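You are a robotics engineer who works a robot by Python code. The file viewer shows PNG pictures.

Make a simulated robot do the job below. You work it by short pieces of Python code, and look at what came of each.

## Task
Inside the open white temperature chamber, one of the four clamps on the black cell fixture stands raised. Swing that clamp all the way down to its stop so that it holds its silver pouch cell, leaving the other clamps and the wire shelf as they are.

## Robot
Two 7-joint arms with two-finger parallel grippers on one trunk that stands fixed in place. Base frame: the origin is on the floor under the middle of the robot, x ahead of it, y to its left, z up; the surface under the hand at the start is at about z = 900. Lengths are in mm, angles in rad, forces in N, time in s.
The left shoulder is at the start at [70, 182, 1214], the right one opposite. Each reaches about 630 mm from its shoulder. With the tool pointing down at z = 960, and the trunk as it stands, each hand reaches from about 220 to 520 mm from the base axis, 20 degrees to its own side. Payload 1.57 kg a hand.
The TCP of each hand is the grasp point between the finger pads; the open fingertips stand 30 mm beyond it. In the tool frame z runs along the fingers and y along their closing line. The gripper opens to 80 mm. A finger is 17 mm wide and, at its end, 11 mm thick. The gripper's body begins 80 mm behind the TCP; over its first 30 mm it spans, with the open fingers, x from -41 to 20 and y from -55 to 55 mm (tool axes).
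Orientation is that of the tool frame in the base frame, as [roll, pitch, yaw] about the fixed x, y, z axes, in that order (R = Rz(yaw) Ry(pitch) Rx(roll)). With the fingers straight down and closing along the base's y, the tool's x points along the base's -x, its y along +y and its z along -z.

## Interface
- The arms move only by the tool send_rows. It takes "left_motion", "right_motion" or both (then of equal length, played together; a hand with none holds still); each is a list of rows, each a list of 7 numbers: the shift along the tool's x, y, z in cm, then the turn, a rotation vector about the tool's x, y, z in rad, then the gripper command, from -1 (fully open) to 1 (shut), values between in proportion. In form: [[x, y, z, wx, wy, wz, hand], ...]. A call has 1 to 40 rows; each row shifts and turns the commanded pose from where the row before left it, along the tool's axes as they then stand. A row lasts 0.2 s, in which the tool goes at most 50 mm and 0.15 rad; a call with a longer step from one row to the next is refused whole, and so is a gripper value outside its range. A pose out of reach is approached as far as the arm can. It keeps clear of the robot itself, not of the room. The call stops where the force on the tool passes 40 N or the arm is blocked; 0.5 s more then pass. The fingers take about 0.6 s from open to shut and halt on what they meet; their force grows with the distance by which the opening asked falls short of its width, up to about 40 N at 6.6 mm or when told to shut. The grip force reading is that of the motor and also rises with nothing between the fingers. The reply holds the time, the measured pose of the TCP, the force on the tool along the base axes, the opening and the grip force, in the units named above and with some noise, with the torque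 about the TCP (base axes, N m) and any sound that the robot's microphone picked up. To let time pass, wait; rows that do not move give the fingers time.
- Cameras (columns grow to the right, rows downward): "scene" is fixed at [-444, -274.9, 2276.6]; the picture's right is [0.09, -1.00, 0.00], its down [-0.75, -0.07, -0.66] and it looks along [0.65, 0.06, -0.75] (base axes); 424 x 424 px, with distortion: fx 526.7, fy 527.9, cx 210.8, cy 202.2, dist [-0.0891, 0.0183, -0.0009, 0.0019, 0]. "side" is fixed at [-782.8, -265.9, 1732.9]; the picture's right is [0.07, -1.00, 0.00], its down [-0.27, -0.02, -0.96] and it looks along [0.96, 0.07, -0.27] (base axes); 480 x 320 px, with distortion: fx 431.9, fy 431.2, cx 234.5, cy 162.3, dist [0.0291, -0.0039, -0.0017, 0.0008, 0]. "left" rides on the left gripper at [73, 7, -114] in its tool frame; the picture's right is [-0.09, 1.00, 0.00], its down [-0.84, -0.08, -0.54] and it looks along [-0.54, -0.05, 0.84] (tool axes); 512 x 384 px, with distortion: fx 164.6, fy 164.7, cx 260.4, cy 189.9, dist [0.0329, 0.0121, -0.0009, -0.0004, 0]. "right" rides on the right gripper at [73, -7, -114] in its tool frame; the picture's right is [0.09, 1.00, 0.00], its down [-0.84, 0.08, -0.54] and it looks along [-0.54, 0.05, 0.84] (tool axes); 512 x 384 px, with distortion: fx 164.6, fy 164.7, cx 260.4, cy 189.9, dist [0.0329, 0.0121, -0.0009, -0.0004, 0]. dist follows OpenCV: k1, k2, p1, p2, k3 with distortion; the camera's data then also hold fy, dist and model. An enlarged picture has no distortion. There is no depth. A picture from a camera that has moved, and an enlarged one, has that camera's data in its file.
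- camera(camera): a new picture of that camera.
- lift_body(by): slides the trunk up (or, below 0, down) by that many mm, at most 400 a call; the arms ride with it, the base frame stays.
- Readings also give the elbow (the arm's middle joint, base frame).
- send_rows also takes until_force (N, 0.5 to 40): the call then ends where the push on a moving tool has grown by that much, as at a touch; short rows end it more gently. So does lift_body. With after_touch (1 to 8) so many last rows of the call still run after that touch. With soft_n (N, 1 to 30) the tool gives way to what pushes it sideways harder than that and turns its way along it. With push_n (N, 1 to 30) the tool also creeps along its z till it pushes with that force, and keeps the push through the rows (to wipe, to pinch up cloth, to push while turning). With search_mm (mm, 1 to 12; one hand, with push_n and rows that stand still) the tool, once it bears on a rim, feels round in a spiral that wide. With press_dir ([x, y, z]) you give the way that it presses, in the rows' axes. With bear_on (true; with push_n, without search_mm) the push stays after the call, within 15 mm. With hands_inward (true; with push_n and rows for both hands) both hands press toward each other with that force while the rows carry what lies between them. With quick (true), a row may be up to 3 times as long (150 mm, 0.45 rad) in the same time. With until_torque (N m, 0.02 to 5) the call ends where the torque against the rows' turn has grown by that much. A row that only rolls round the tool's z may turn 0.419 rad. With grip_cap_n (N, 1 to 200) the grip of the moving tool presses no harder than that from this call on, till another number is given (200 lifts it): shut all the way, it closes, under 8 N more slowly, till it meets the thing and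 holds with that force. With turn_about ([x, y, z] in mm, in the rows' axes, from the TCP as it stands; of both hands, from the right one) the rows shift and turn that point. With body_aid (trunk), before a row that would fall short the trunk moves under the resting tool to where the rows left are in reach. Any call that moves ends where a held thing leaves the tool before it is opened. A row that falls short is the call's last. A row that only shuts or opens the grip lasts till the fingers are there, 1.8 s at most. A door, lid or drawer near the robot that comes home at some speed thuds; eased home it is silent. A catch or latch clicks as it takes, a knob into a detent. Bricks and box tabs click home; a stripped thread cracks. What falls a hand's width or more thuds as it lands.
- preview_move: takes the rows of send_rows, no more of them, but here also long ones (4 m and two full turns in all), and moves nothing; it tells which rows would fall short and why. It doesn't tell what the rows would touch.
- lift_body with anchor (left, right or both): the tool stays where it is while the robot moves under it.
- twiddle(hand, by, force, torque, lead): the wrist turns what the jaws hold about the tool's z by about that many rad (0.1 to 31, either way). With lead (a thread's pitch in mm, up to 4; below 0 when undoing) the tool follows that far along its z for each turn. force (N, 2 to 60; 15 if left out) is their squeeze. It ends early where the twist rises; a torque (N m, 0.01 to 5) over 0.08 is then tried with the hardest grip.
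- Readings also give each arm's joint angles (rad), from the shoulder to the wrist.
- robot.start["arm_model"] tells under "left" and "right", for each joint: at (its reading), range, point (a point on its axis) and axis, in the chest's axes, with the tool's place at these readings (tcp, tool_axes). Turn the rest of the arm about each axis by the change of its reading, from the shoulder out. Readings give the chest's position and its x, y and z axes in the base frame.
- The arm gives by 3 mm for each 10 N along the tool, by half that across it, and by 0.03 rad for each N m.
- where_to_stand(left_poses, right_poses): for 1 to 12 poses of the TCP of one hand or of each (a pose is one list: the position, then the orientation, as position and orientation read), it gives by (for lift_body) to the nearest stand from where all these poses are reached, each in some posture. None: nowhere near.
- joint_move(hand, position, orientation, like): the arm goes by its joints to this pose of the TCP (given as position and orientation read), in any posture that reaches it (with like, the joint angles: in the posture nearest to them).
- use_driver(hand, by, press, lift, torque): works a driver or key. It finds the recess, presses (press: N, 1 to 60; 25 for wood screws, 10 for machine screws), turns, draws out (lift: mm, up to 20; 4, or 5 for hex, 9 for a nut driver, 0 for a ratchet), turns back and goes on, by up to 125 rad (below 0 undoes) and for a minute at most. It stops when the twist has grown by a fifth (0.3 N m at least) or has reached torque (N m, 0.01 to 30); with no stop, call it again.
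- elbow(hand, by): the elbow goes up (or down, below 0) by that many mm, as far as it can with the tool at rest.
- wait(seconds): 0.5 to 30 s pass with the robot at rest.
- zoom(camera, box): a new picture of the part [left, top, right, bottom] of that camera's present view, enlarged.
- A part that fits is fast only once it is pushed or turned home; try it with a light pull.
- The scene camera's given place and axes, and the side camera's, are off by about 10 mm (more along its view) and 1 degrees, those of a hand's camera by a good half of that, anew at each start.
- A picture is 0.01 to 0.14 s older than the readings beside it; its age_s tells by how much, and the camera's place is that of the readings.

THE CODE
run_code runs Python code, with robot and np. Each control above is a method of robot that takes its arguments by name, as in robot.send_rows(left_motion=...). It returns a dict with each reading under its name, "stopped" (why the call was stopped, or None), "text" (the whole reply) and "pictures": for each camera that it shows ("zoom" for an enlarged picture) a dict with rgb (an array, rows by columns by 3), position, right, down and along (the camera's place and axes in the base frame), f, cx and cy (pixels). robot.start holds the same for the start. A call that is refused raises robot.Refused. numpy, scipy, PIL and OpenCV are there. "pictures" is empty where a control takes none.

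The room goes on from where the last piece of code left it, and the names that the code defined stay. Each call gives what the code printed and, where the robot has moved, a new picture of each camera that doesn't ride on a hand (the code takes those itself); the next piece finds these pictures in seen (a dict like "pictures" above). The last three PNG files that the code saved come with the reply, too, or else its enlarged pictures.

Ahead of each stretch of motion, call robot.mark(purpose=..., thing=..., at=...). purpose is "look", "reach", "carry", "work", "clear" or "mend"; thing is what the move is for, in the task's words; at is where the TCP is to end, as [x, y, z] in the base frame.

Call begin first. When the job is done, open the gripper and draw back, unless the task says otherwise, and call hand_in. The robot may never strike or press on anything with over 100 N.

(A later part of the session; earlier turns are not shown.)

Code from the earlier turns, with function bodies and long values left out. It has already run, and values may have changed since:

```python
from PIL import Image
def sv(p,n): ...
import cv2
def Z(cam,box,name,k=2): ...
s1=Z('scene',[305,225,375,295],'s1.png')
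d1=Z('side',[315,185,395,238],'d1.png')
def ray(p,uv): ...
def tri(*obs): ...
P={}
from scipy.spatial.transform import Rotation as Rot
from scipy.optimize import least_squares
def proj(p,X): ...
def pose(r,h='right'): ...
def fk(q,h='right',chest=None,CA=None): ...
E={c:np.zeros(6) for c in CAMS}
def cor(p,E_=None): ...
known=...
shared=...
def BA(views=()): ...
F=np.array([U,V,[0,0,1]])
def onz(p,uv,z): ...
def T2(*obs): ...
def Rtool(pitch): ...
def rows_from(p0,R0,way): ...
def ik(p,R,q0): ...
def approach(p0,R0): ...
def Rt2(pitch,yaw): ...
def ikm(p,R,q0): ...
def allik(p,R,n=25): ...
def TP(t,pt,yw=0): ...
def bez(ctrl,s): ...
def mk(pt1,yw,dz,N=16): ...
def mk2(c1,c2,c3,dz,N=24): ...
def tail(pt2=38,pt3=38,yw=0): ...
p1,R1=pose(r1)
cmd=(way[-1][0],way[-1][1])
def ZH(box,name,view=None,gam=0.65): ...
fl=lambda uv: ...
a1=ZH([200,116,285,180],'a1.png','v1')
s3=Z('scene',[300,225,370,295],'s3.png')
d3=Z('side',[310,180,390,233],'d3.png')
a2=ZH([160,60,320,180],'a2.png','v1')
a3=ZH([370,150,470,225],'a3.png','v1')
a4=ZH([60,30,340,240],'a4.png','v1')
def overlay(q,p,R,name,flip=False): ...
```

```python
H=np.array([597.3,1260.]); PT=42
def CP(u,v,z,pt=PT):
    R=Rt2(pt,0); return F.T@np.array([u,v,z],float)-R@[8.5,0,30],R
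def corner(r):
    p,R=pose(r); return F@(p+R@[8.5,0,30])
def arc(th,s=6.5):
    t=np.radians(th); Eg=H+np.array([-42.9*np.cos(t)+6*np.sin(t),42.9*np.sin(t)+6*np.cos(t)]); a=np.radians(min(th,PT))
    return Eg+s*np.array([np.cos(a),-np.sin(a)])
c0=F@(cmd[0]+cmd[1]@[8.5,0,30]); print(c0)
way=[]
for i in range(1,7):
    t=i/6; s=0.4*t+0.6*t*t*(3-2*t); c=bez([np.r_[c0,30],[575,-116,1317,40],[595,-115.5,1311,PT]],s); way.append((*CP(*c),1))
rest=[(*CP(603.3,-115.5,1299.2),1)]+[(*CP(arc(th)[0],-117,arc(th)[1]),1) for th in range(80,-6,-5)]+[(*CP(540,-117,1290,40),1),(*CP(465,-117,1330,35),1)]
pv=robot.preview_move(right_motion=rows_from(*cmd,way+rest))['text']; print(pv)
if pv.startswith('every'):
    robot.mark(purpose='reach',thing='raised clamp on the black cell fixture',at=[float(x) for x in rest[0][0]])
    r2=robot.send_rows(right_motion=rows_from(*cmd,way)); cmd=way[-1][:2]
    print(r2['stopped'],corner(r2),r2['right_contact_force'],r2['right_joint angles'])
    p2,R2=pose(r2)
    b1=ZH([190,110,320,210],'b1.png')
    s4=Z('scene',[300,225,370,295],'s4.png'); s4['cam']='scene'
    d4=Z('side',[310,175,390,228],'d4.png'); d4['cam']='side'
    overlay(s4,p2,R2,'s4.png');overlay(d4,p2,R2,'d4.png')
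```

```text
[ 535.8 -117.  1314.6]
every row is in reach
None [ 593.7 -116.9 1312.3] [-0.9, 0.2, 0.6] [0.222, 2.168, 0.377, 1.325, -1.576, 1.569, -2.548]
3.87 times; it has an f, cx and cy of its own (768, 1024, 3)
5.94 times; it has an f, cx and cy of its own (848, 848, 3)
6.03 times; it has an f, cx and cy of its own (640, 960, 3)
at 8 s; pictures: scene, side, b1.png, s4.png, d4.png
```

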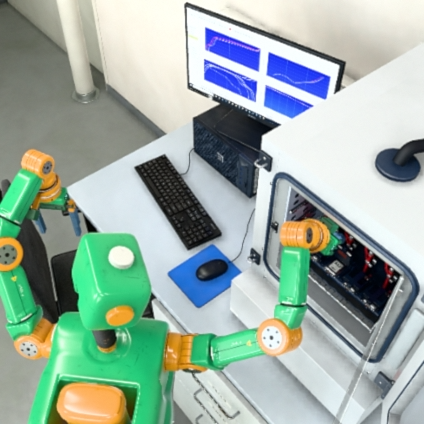

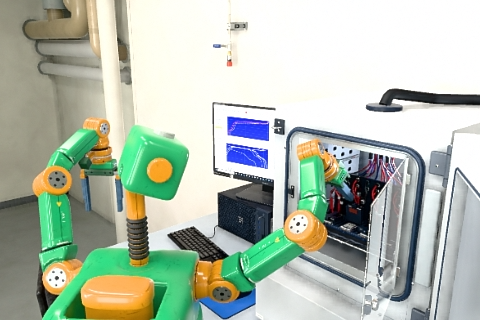

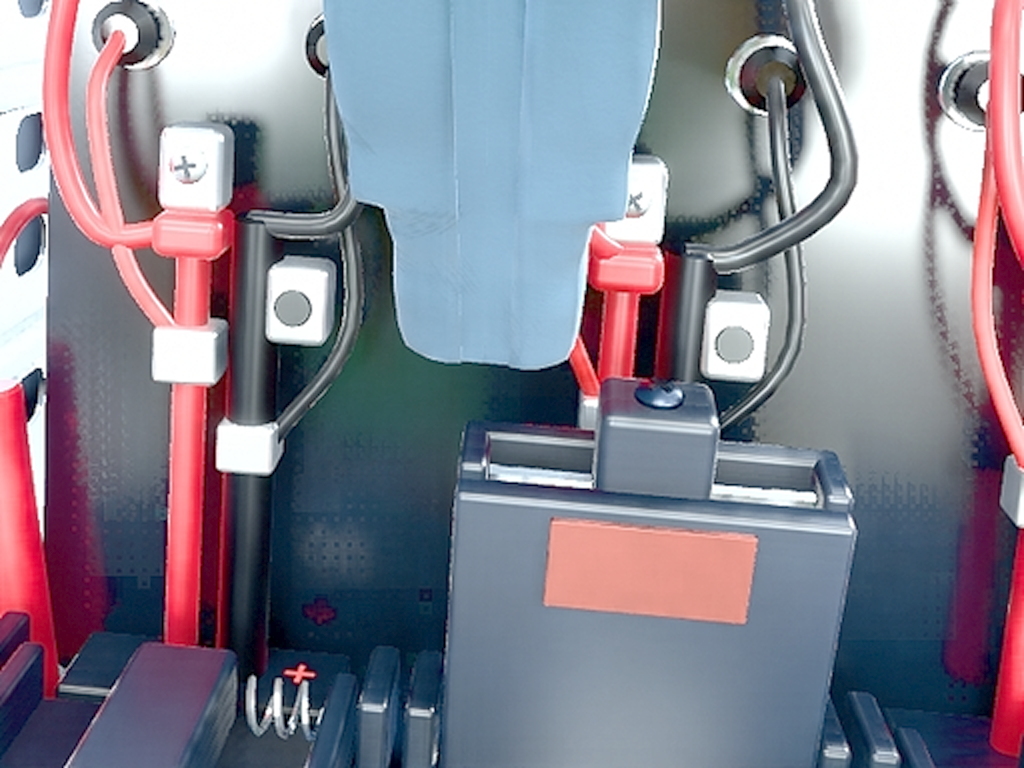

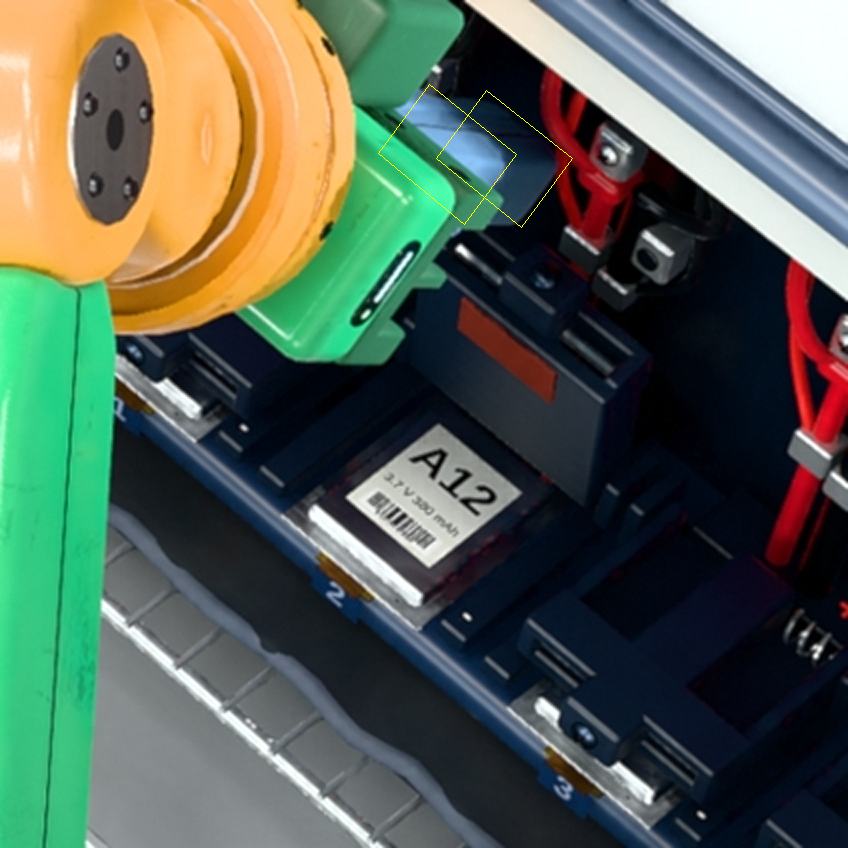

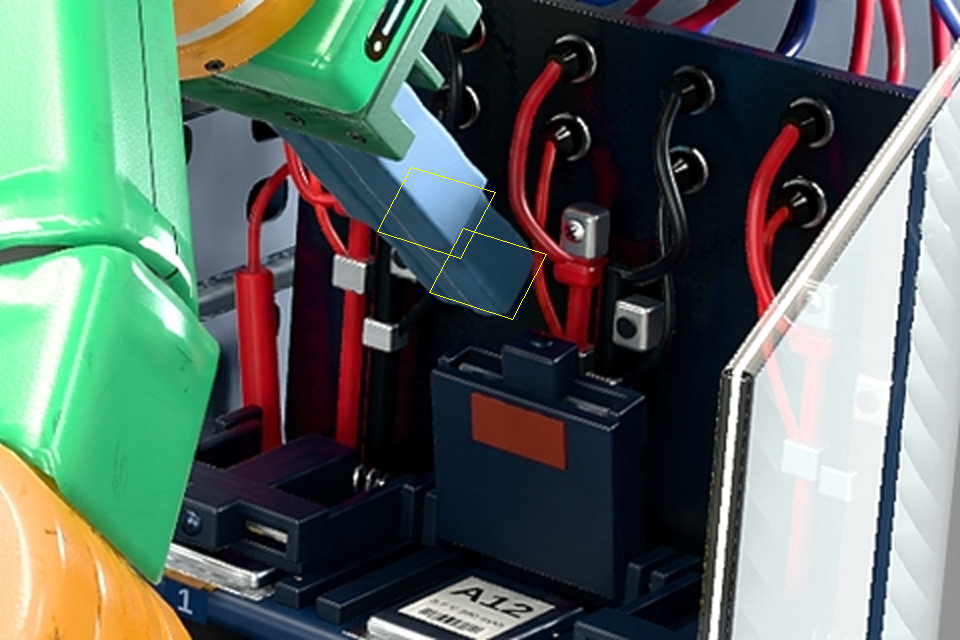

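```python
def handfix(q,obs,r):
    c=cor(q); p,R=pose(r)
    def f(x):
        dR=Rot.from_rotvec(x[3:]/1000).as_matrix(); k=dict(c)
        k['position']=p+x[:3]+dR@(c['position']-p)
        for a in ('right','down','along'): k[a]=dR@c[a]
        return np.r_[np.concatenate([(proj(k,P[n])-fl(uv))/2 for n,uv in obs]),x[:3]/2,x[3:]/4]
    s=least_squares(f,np.zeros(6)); dR=Rot.from_rotvec(s.x[3:]/1000).as_matrix()
    return F@(p+s.x[:3]+dR@R@[8.5,0,30]),s.x,np.abs(s.fun).max()
print(handfix(b1,[('padTL',(552,518)),('padTR',(758,535)),('padBR',(746,624)),('padBL',(544,605)),('screwB2',(734,344)),('screwB1',(293,308)),('ball2',(659,390)),('screwR2',(635,201))],r2))
print(np.degrees(Rot.from_matrix(cmd[1].T@R2).as_rotvec()))
print('thick lead',T2((s1,(505,148)),(d1,(477,115))),T2((s1,(520,165)),(d1,(497,135))),'thin',T2((s1,(497,180)),(d1,(480,170))),T2((s1,(497,165)),(d1,(478,150))))
print(r2['text'])
```

```text
(array([ 593. , -118. , 1310.3]), array([-1.3, -0.3, -1.9, -0.4, -0.2,  0.7]), np.float64(0.9716000077145072))
[-0.1 -0.2  0.4]
thick lead (array([ 602.3, -127.3, 1329.8]), [0.1, 0.1]) (array([ 605. , -130.6, 1325.3]), [0.3, 0.3]) thin (array([ 605.9, -126.4, 1315.5]), [0.3, 0.3]) (array([ 605.2, -125.8, 1320.3]), [0.4, 0.4])
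clock: 7.7
left_position: [335.9, 181.4, 1295.6]
left_orientation: [-3.142, 0.0, 3.141]
left_contact_force: [-0.6, 0.6, 0.6]
left_wrist_torque: [0.03, 0.01, 0.02]
left_gripper_width: 79.8
left_grasp_force: 0.0
left_joint angles: [2.731, 0.326, -2.382, 0.949, 2.571, -2.019, 0.393]
left_elbow: [171.2, 237.4, 1401.5]
right_position: [325.7, -490.5, 1338.6]
right_orientation: [3.133, 0.841, 2.347]
right_contact_force: [-0.9, 0.2, 0.6]
right_wrist_torque: [0.02, 0.01, -0.02]
right_gripper_width: 0.0
right_grasp_force: 31.2
right_joint angles: [0.222, 2.168, 0.377, 1.325, -1.576, 1.569, -2.548]
right_elbow: [60.1, -358.5, 1345.3]
right joints allow a turn about the tool's z of: [5.585, -0.349]
trunk travel left (down, up): [-851.0, 89.0]
chest position: [1.5, -0.7, 1213.5]
chest axes: [[1.0, 0.0, -0.0013], [0.0, 1.0, 0.001], [0.0013, -0.001, 1.0]]
at 8 s; pictures: none, as the robot has not moved
```

```python
way=[(*CP(*c),1) for c in ((598.5,-113.5,1306.8),(602.5,-113,1302.3),(604.3,-113,1299))]
r3=robot.send_rows(right_motion=rows_from(*cmd,way),until_force=4); cmd=way[-1][:2]
print(r3['stopped'],corner(r3),F@r3['right_contact_force'],r3['right_joint angles'])
p3,R3=pose(r3)
b2=ZH([190,110,320,210],'b2.png')
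s5=Z('scene',[300,225,370,295],'s5.png'); s5['cam']='scene'
d5=Z('side',[310,175,390,228],'d5.png'); d5['cam']='side'
overlay(d5,p3,R3,'d5.png')
```

```text
stopped in row 2 (right hand): the force on the tool changed by as much as was asked; the commanded pose now lies on the row's line, as far along as the tool got [ 594.3 -113.7 1311.8] [ 0.1 -0.4  1. ] [0.215, 2.171, 0.377, 1.323, -1.573, 1.564, -2.546]
3.87 times; it has an f, cx and cy of its own (768, 1024, 3)
5.94 times; it has an f, cx and cy of its own (848, 848, 3)
6.03 times; it has an f, cx and cy of its own (640, 960, 3)
at 9 s; pictures: scene, side, b2.png, s5.png, d5.png
```

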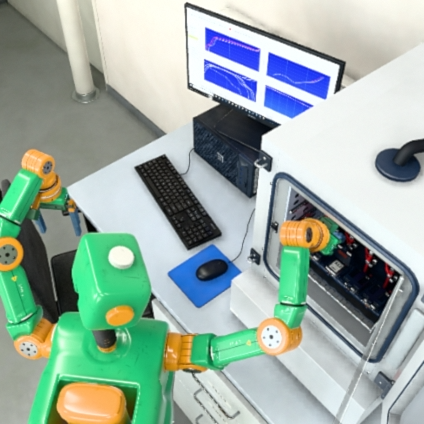

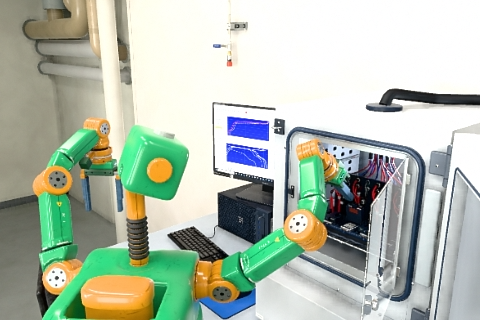

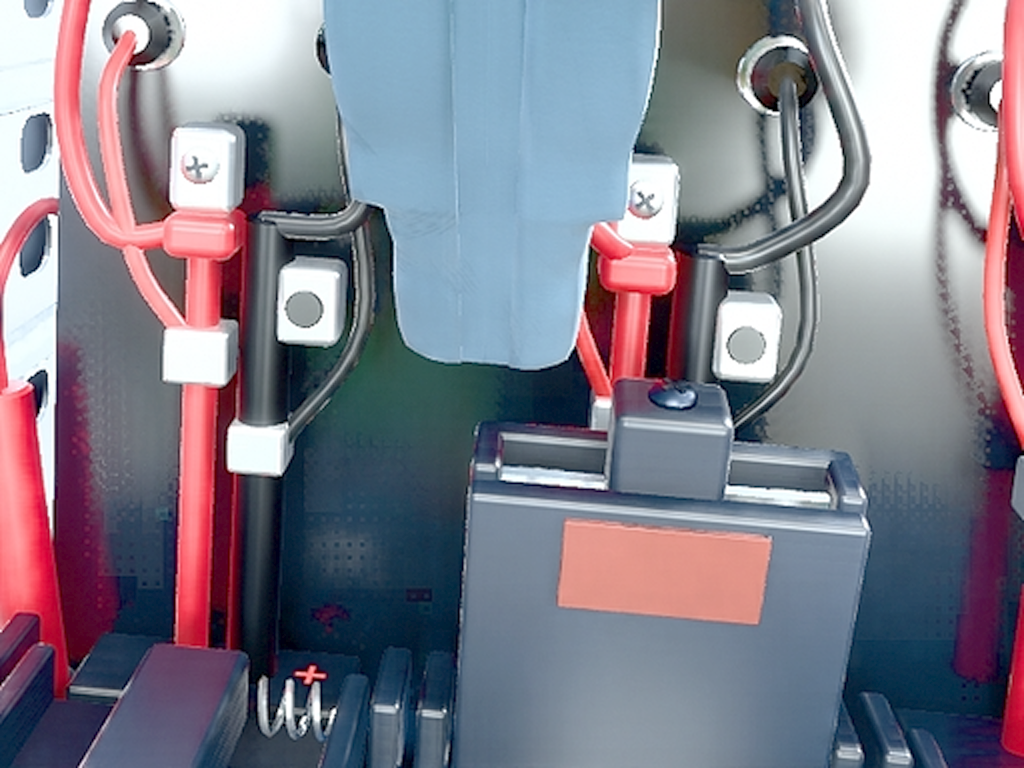

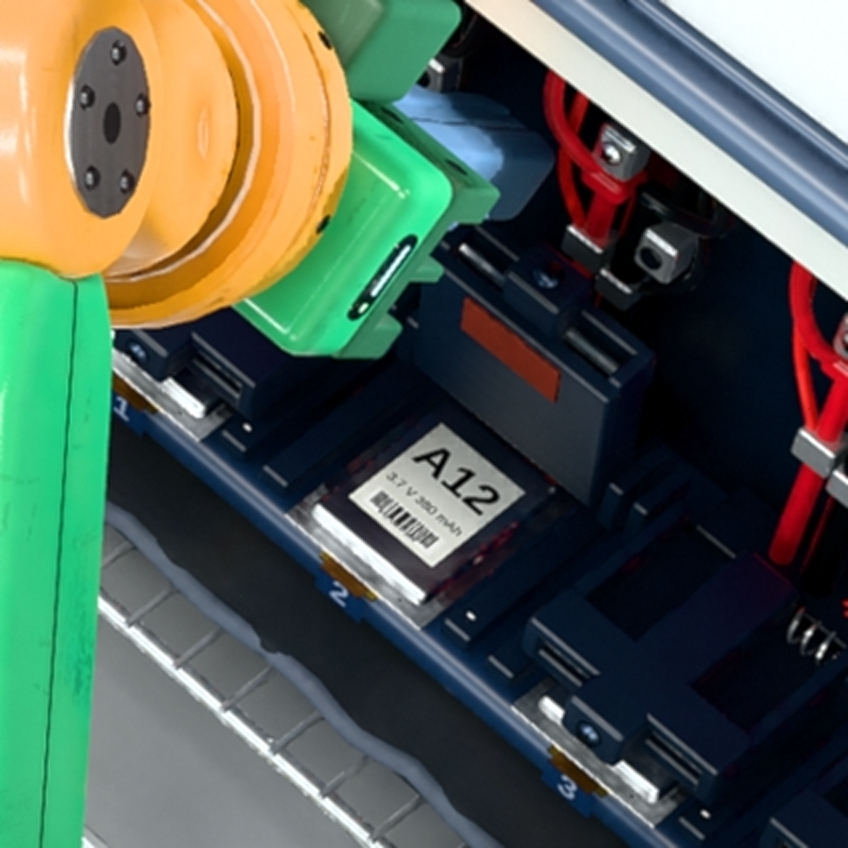

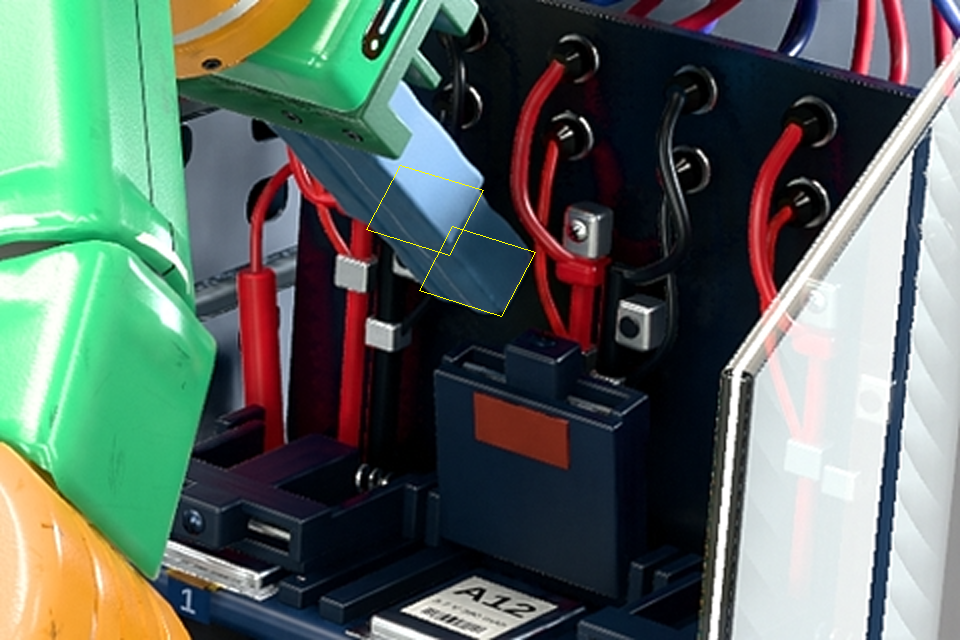

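```python
def curve(qa,la,qb,lb):
    ca,cb=cor(qa),cor(qb); lb=np.array(lb,float); t=np.linspace(0,len(lb)-1,200)
    B=np.c_[np.interp(t,range(len(lb)),lb[:,0]),np.interp(t,range(len(lb)),lb[:,1])]
    for a in la:
        o,d=ray(ca,a); best=None
        for b in B:
            o2,d2_=ray(cb,b); n=np.cross(d,d2_); e=abs((o2-o)@n)/np.linalg.norm(n)
            if best is None or e<best[0]: best=(e,b)
        print('   ',F@tri((ca,a),(cb,best[1]))[0],round(best[0],1))
print('black thin 1'); curve(a1,[fl(x) for x in [(85,297),(130,248),(168,180),(174,110),(167,55)]],d1,[(336,210),(365,180),(379,145),(382,115),(378,85)])
print('black thick 1'); curve(a1,[fl(x) for x in [(150,42),(168,22),(172,5)]],d1,[(355,93),(372,86),(381,60),(384,30),(388,0)])
print('red thin 2'); curve(s1,[(514,228),(503,200),(497,178),(498,155)],d1,[(503,222),(490,200),(480,170),(476,135),(478,100),(483,55)])
print('red thick 2'); curve(s1,[(520,165),(505,148),(490,120),(487,90)],d1,[(515,143),(497,135),(477,115),(461,80),(456,40),(459,0)])
print(handfix(b2,[('padTL',(565,519)),('padTR',(771,536)),('padBR',(759,625)),('padBL',(557,606)),('screwB2',(745,345)),('screwB1',(304,309)),('ball2',(672,391)),('screwR2',(646,201))],r3))
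def shift(a,b,box):
    g=lambda q:cv2.cvtColor(q['rgb'],cv2.COLOR_RGB2GRAY).astype(np.float32)
    A=g(a);B=g(b);x0,y0,x1,y1=box;m=cv2.matchTemplate(B,A[y0:y1,x0:x1],cv2.TM_CCOEFF_NORMED);_,s,_,l=cv2.minMaxLoc(m);return l[0]-x0,l[1]-y0,round(s,2)
print('label',shift(s3,s4,(360,440,500,560)),shift(s3,s5,(360,440,500,560)),'shelf',shift(s3,s5,(240,680,400,830)),'frame',shift(s3,s5,(620,10,800,130)))
print(F@onz(s3,(430,500),1251.6),F@onz(s3,(433,498),1251.6))
print(r3['text'])
d6=Z('side',[335,185,375,212],'d6.png'); s6=Z('scene',[328,225,363,260],'s6.png')
```

```text
black thin 1
    [ 606.8  -89.3 1294.7] 0.5
    [ 604.7  -94.4 1300.8] 0.0
    [ 606.6  -97.9 1308.6] 0.1
    [ 609.8  -97.6 1316.5] 0.0
    [ 610.9  -96.1 1322.7] 0.1
black thick 1
    [ 611.8  -93.4 1324.7] 1.4
    [ 607.3  -96.1 1326.9] 0.5
    [ 607.2  -96.6 1328.7] 0.0
red thin 2
    [ 605.9 -132.7 1306.3] 0.0
    [ 576.7 -143.4 1350.9] 0.0
    [ 597.7 -130.2 1326.9] 0.1
    [ 604.5 -125.6 1324. ] 0.5
red thick 2
    [ 604.  -130.7 1326.3] 0.0
    [ 602.7 -127.3 1329.4] 0.0
    [ 598.7 -124.5 1338.9] 0.0
    [ 597.6 -122.9 1347.5] 0.6
(array([ 592.8, -113.5, 1311.4]), array([-0.9,  1.2, -0.4, -0.2, -0.9,  0.3]), np.float64(0.962097778167788))
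label (0, 0, 0.97) (3, -1, 0.96) shelf (0, -1, 0.98) frame (44, 34, 0.99)
[ 570.7 -138.8 1251.6] [ 571.6 -138.9 1251.6]
clock: 8.6
left_position: [336.3, 181.4, 1295.4]
left_orientation: [-3.142, -0.001, 3.141]
left_contact_force: [0.0, 1.3, -0.1]
left_wrist_torque: [-0.01, 0.04, 0.0]
left_gripper_width: 79.8
left_grasp_force: 0.1
left_joint angles: [2.73, 0.325, -2.382, 0.946, 2.571, -2.021, 0.393]
left_elbow: [169.6, 236.0, 1402.4]
right_position: [328.4, -488.6, 1338.1]
right_orientation: [3.136, 0.841, 2.348]
right_contact_force: [-0.2, -0.3, 1.0]
right_wrist_torque: [0.01, 0.0, -0.01]
right_gripper_width: 0.0
right_grasp_force: 31.4
right_joint angles: [0.215, 2.171, 0.377, 1.323, -1.573, 1.564, -2.546]
right_elbow: [65.2, -355.9, 1346.8]
right joints allow a turn about the tool's z of: [5.585, -0.349]
trunk travel left (down, up): [-851.0, 89.0]
chest position: [1.5, -0.6, 1213.4]
chest axes: [[1.0, 0.0, -0.0013], [0.0, 1.0, 0.0009], [0.0013, -0.0009, 1.0]]
stopped in row 2 (right hand): the force on the tool changed by as much as was asked; the commanded pose now lies on the row's line, as far along as the tool got
11.86 times; it has an f, cx and cy of its own (640, 960, 3)
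11.88 times; it has an f, cx and cy of its own (848, 848, 3)
at 9 s; pictures: d6.png, s6.png
```

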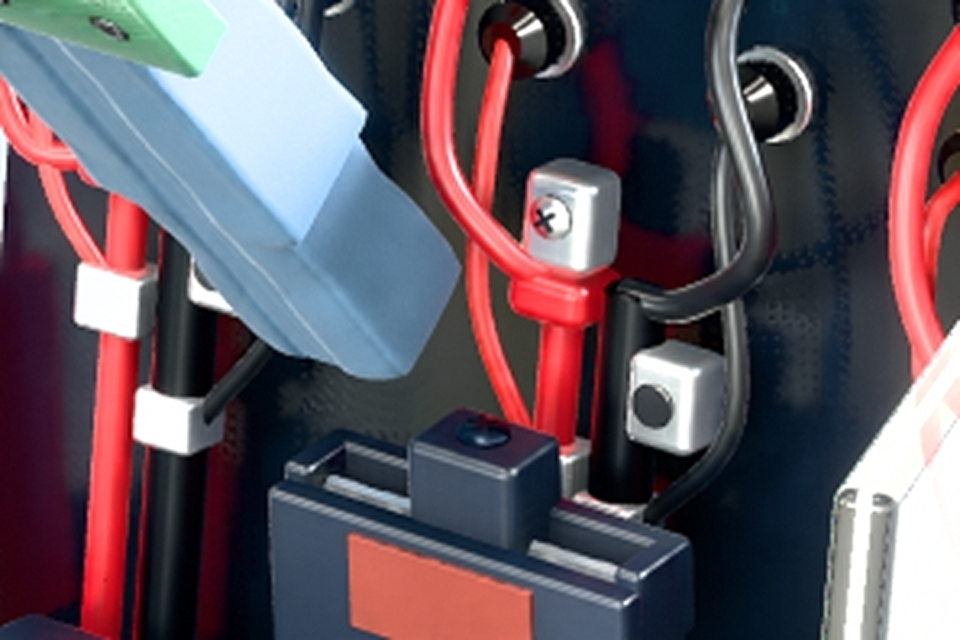

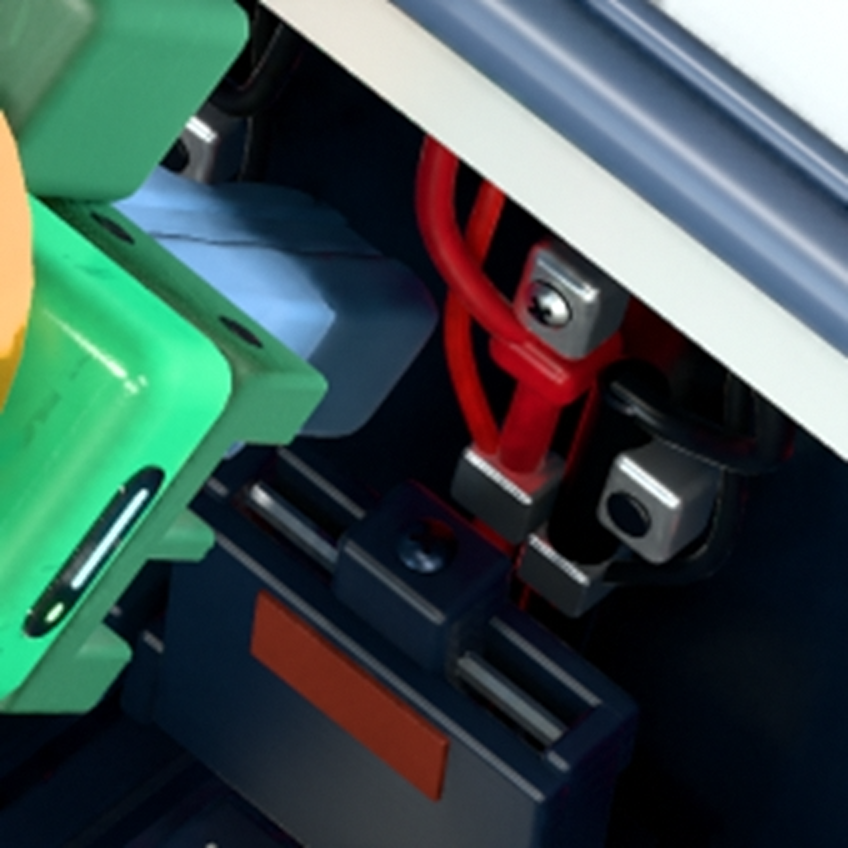

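```python
Mn=np.array([[0.09,1.0,0],[-0.84,0.08,-0.54],[-0.54,0.05,0.84]]).T
ca=cor(a1); Ma=np.array([ca['right'],ca['down'],ca['along']]).T
cvec=np.linalg.solve(Ma,p1+R1@[8.5,0,30]-ca['position']); print(cvec)
def handfix(q,obs):
    c=cor(q); M=np.array([c['right'],c['down'],c['along']]).T; p=c['position']+M@cvec
    def f(x):
        dR=Rot.from_rotvec(x[3:]/1000).as_matrix(); k=dict(c)
        k['position']=p+x[:3]+dR@(c['position']-p)
        for a in ('right','down','along'): k[a]=dR@c[a]
        return np.r_[np.concatenate([(proj(k,P[n])-fl(uv))/1.5 for n,uv in obs]),x[:3]/2,x[3:]/4]
    s=least_squares(f,np.zeros(6)); return F@(p+s.x[:3]),s.x
ob1=[('padTL',(552,518)),('padTR',(758,535)),('padBR',(746,624)),('padBL',(544,605)),('screwB2',(734,344)),('screwB1',(293,308)),('ball2',(659,390)),('screwR2',(635,201))]
ob2=[('padTL',(565,519)),('padTR',(771,536)),('padBR',(759,625)),('padBL',(557,606)),('screwB2',(745,345)),('screwB1',(304,309)),('ball2',(672,391)),('screwR2',(646,201))]
print(handfix(b1,ob1),handfix(b2,ob2))
def track(qa,ob,qb,w=22):
    A=qa['rgb'][::-1,::-1].astype(np.float32);B=qb['rgb'][::-1,::-1].astype(np.float32);out=[]
    for n,(x,y) in ob:
        x0,y0=max(0,x-90),max(0,y-150)
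        m=cv2.matchTemplate(np.ascontiguousarray(B[y0:y+90,x0:x+90]),np.ascontiguousarray(A[y-w:y+w,x-w:x+w]),cv2.TM_CCOEFF_NORMED);_,s,_,l=cv2.minMaxLoc(m)
        if s>0.85: out.append((n,(l[0]+w+x0,l[1]+w+y0)))
    return out
Rw=Rt2(PT,0)
def rel(ds): return [[float(x) for x in np.r_[Rw.T@(F.T@np.array(d,float))/10,0,0,0,1]] for d in ds]
c=handfix(b2,ob2)[0]
dv=float(np.clip(-112.2-c[1],2,4.5))
r4=robot.send_rows(right_motion=rel([(0,dv,-3.5)]),until_force=3)
print(dv,r4['stopped'],corner(r4),F@r4['right_contact_force'])
b3=ZH([190,110,320,210],'b3.png'); ob3=track(b2,ob2,b3); print(ob3,handfix(b3,ob3))
d6=Z('side',[335,185,375,212],'d6.png'); s6=Z('scene',[328,225,363,260],'s6.png')
```

```text
[ -1.7 -25.9 157.1]
(array([ 592.1, -116.9, 1311.8]), array([-1.3, -0.3, -1.9, -0.8, -0.8,  1.3])) (array([ 592.2, -115.4, 1311.8]), array([-0.9,  1.2, -0.4, -0.6, -1.5,  0.6]))
3.16017668786057 None [ 594.  -110.7 1308.6] [-0.4  0.3  0.1]
3.87 times; it has an f, cx and cy of its own (768, 1024, 3)
[('padTL', (600, 495)), ('padTR', (807, 512)), ('padBR', (795, 603)), ('padBL', (592, 584)), ('screwB2', (776, 323)), ('screwB1', (333, 287)), ('ball2', (706, 367)), ('screwR2', (678, 178))] (array([ 592.4, -111.6, 1308.4]), array([-0.4,  0.6, -0.6, -0.3, -2. ,  0.6]))
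11.86 times; it has an f, cx and cy of its own (640, 960, 3)
11.88 times; it has an f, cx and cy of its own (848, 848, 3)
at 9 s; pictures: scene, side, b3.png, d6.png, s6.png
```

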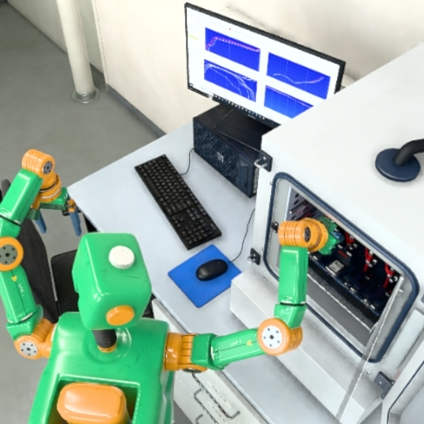

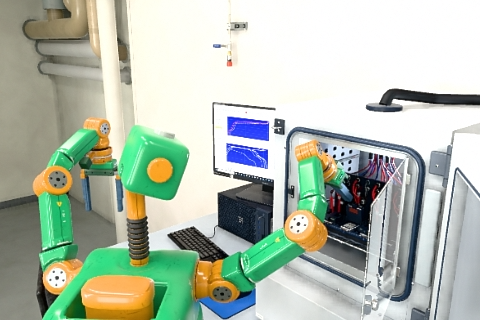

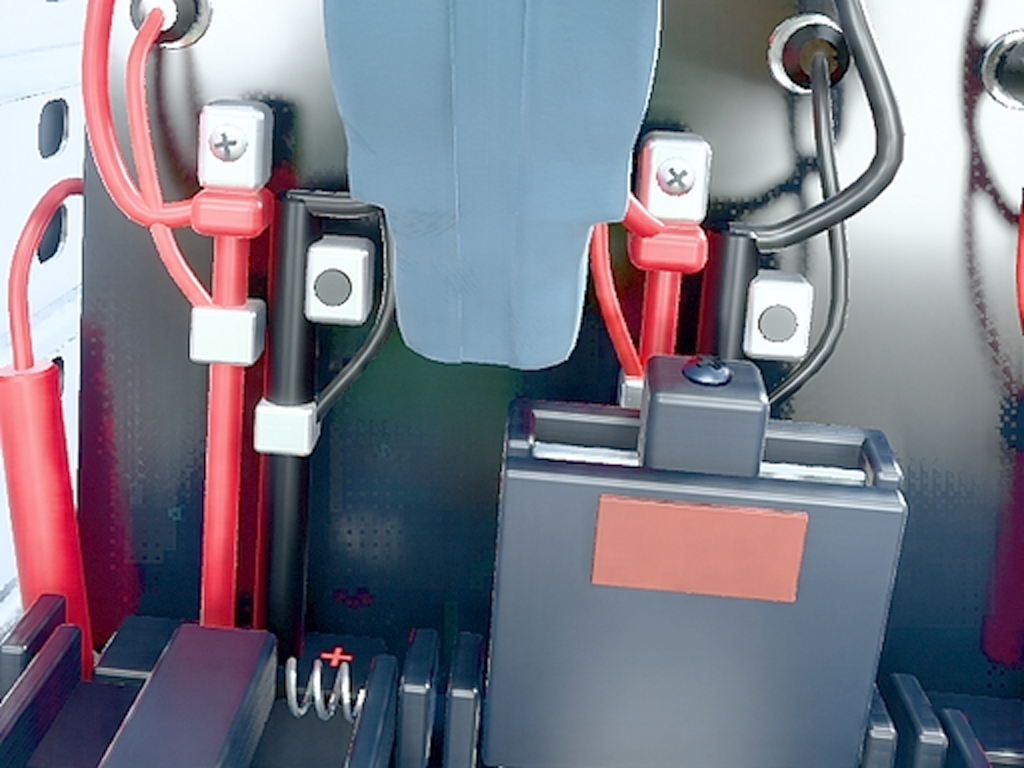

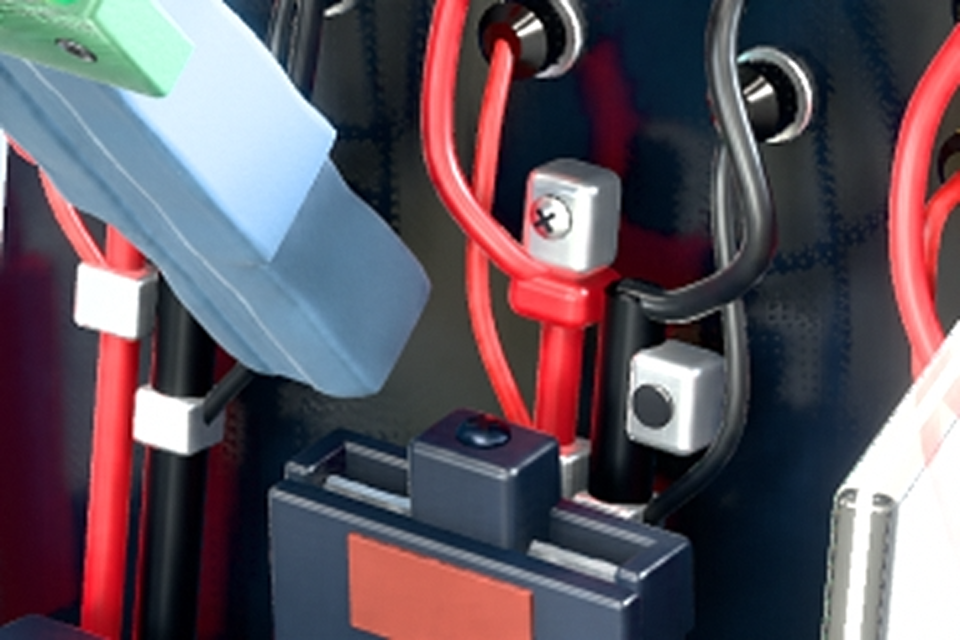

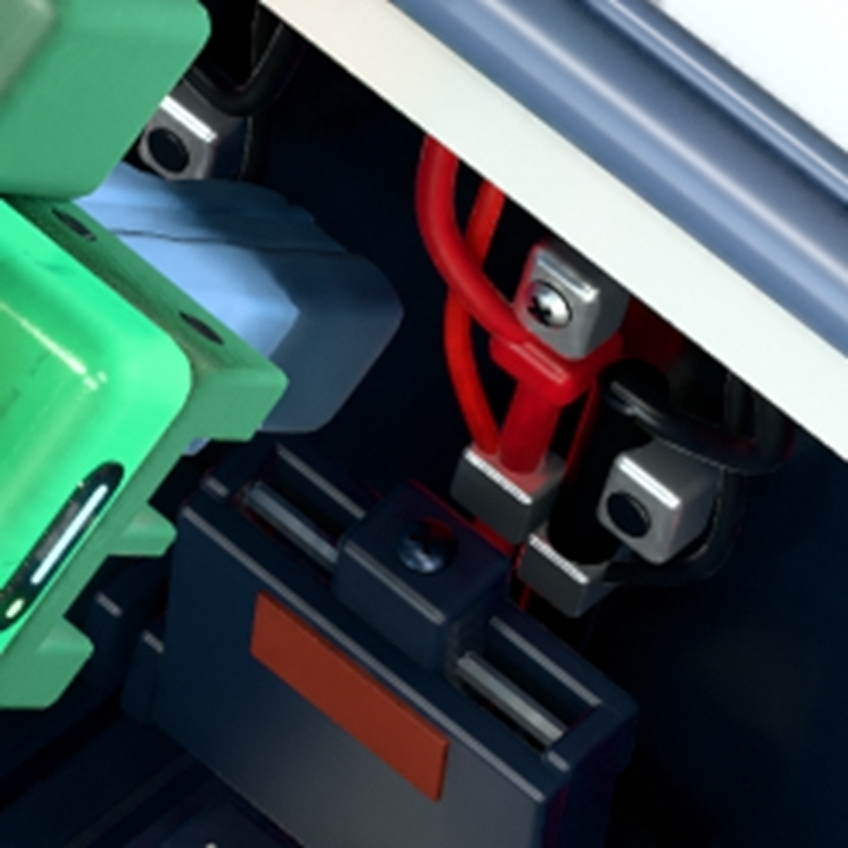

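```python
ds=[(1.5,-0.05,-0.85)]*3+[(1.3,-0.15,-1.2)]*3+[(1.1,-0.2,-1.5)]*2
print(np.sum(ds,0))
r5=robot.send_rows(right_motion=rel(ds),until_force=2.5)
print(r5['stopped'],corner(r5),F@r5['right_contact_force'])
b4=ZH([190,110,320,210],'b4.png'); ob4=track(b3,ob3,b4); print(ob4,handfix(b4,ob4))
d6=Z('side',[335,185,375,212],'d6.png'); s6=Z('scene',[328,225,363,260],'s6.png')
```

```text
[10.6 -1.  -9.2]
stopped in row 7 (right hand): the force on the tool changed by as much as was asked; the commanded pose now lies on the row's line, as far along as the tool got [ 600.1 -112.1 1303.8] [-1.5  0.6 -1.5]
3.87 times; it has an f, cx and cy of its own (768, 1024, 3)
[('padTL', (595, 478)), ('padTR', (812, 495)), ('padBR', (799, 591)), ('padBL', (586, 572)), ('screwB2', (778, 300)), ('screwB1', (317, 264)), ('ball2', (707, 345)), ('screwR2', (676, 149))] (array([ 598.7, -112.8, 1303.8]), array([-1. ,  1.7, -0.5, -0. , -2.9, -0.7]))
11.86 times; it has an f, cx and cy of its own (640, 960, 3)
11.88 times; it has an f, cx and cy of its own (848, 848, 3)
at 11 s; pictures: scene, side, b4.png, d6.png, s6.png
```

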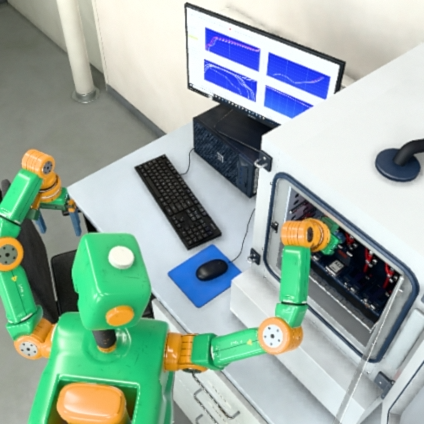

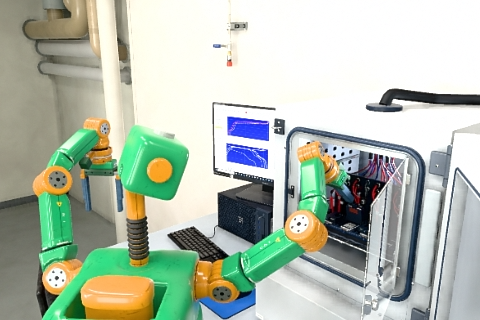

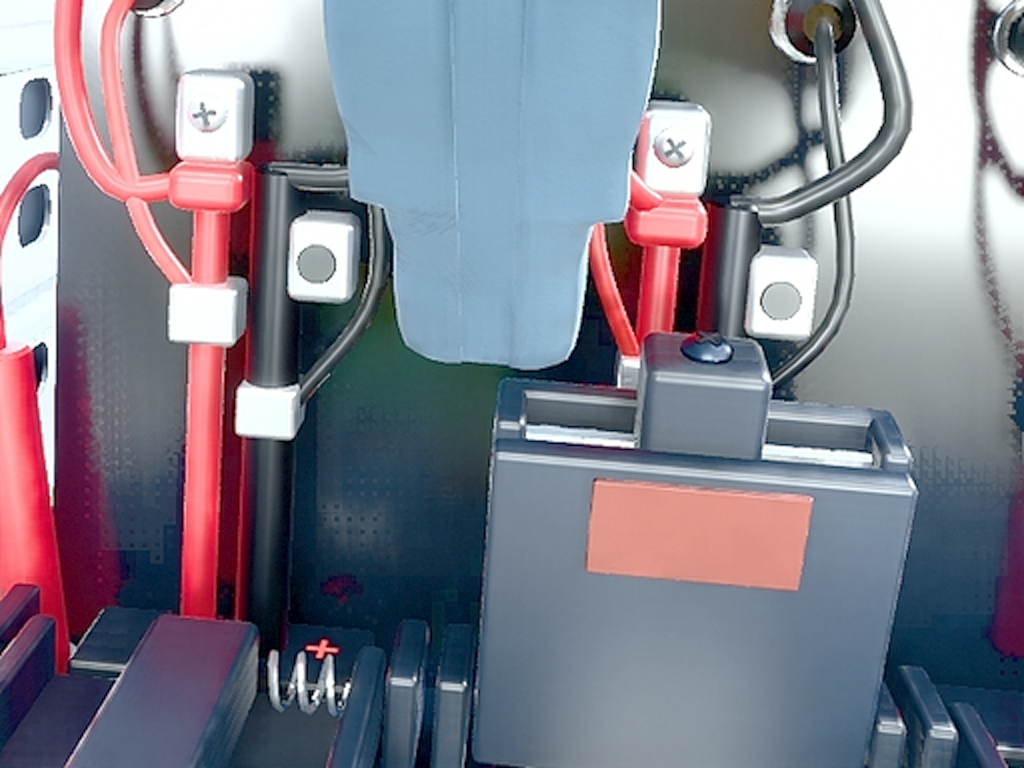

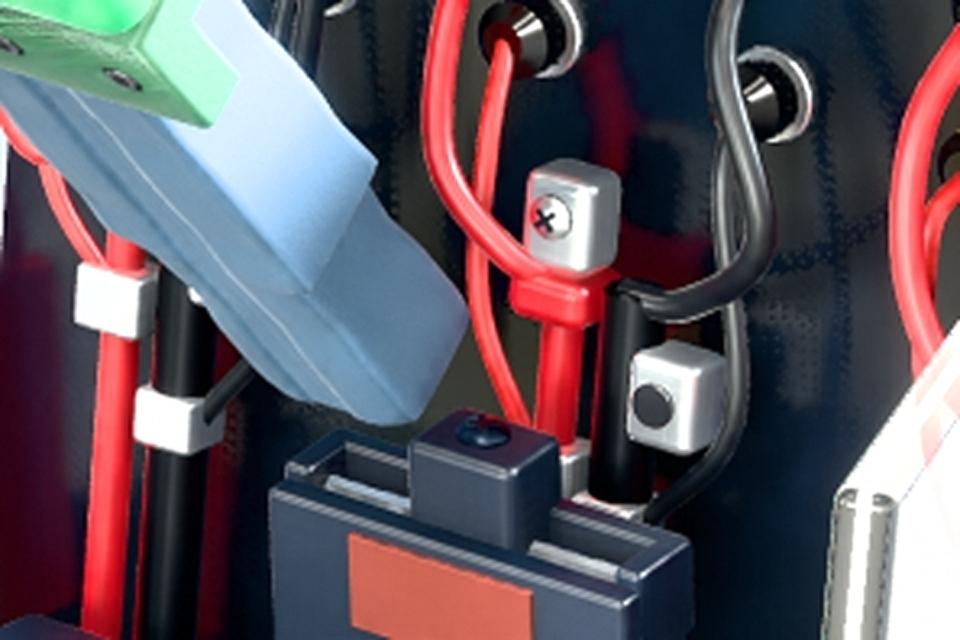

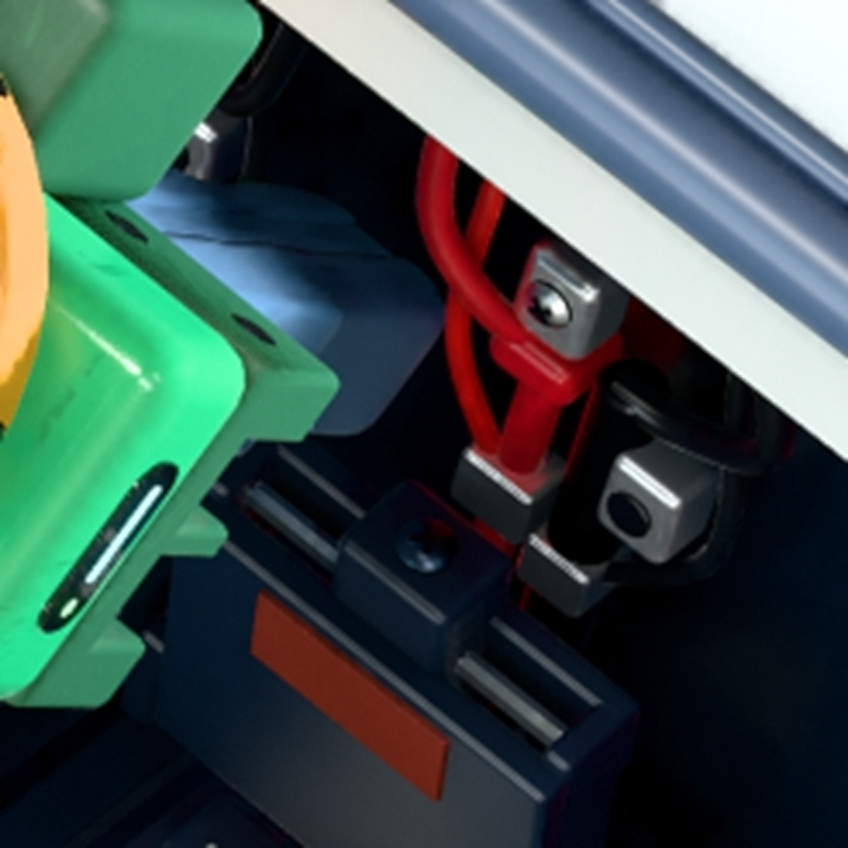

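```python
w=robot.wait(seconds=1.0)
np.set_printoptions(precision=2)
print(F@w['right_contact_force'],F@w['right_wrist_torque'],corner(w)); print(w['text'])
e1=Z('side',[285,125,375,205],'e1.png'); e2=Z('scene',[270,185,360,275],'e2.png')
hh=robot.camera(camera='right')['pictures']['right']
Image.fromarray(cv2.resize(hh['rgb'],None,fx=2,fy=2,interpolation=cv2.INTER_CUBIC)[::-1,::-1]).save('hh.png')
```

```text
[-2.4   0.57 -2.8 ] [0.   0.04 0.01] [ 600.13 -112.1  1303.78]
clock: 12.1
left_position: [336.0, 181.3, 1295.6]
left_orientation: [-3.142, 0.0, 3.141]
left_contact_force: [-0.1, -0.4, 0.2]
left_mean force: [-0.07, -0.01, -0.03]
left_wrist_torque: [0.0, 0.0, 0.02]
left_gripper_width: 79.8
left_grasp_force: 0.1
left_joint angles: [2.731, 0.325, -2.382, 0.949, 2.571, -2.021, 0.393]
left_elbow: [169.0, 237.5, 1400.1]
right_position: [333.6, -491.6, 1330.1]
right_orientation: [3.133, 0.842, 2.348]
right_contact_force: [-1.3, 2.1, -2.8]
right_mean force: [-1.26, 1.53, -2.19]
right_wrist_torque: [0.03, 0.03, 0.01]
right_gripper_width: 0.0
right_grasp_force: 30.9
right_joint angles: [0.201, 2.155, 0.367, 1.332, -1.583, 1.538, -2.534]
right_elbow: [66.1, -362.7, 1344.1]
trunk travel left (down, up): [-851.0, 89.0]
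chest position: [1.6, -0.7, 1213.4]
chest axes: [[1.0, 0.0, -0.0014], [0.0, 1.0, 0.0009], [0.0014, -0.0009, 1.0]]
4.00 times; it has an f, cx and cy of its own (640, 960, 3)
4.65 times; it has an f, cx and cy of its own (848, 848, 3)
at 12 s; pictures: scene, side, e1.png, e2.png, hh.png
```

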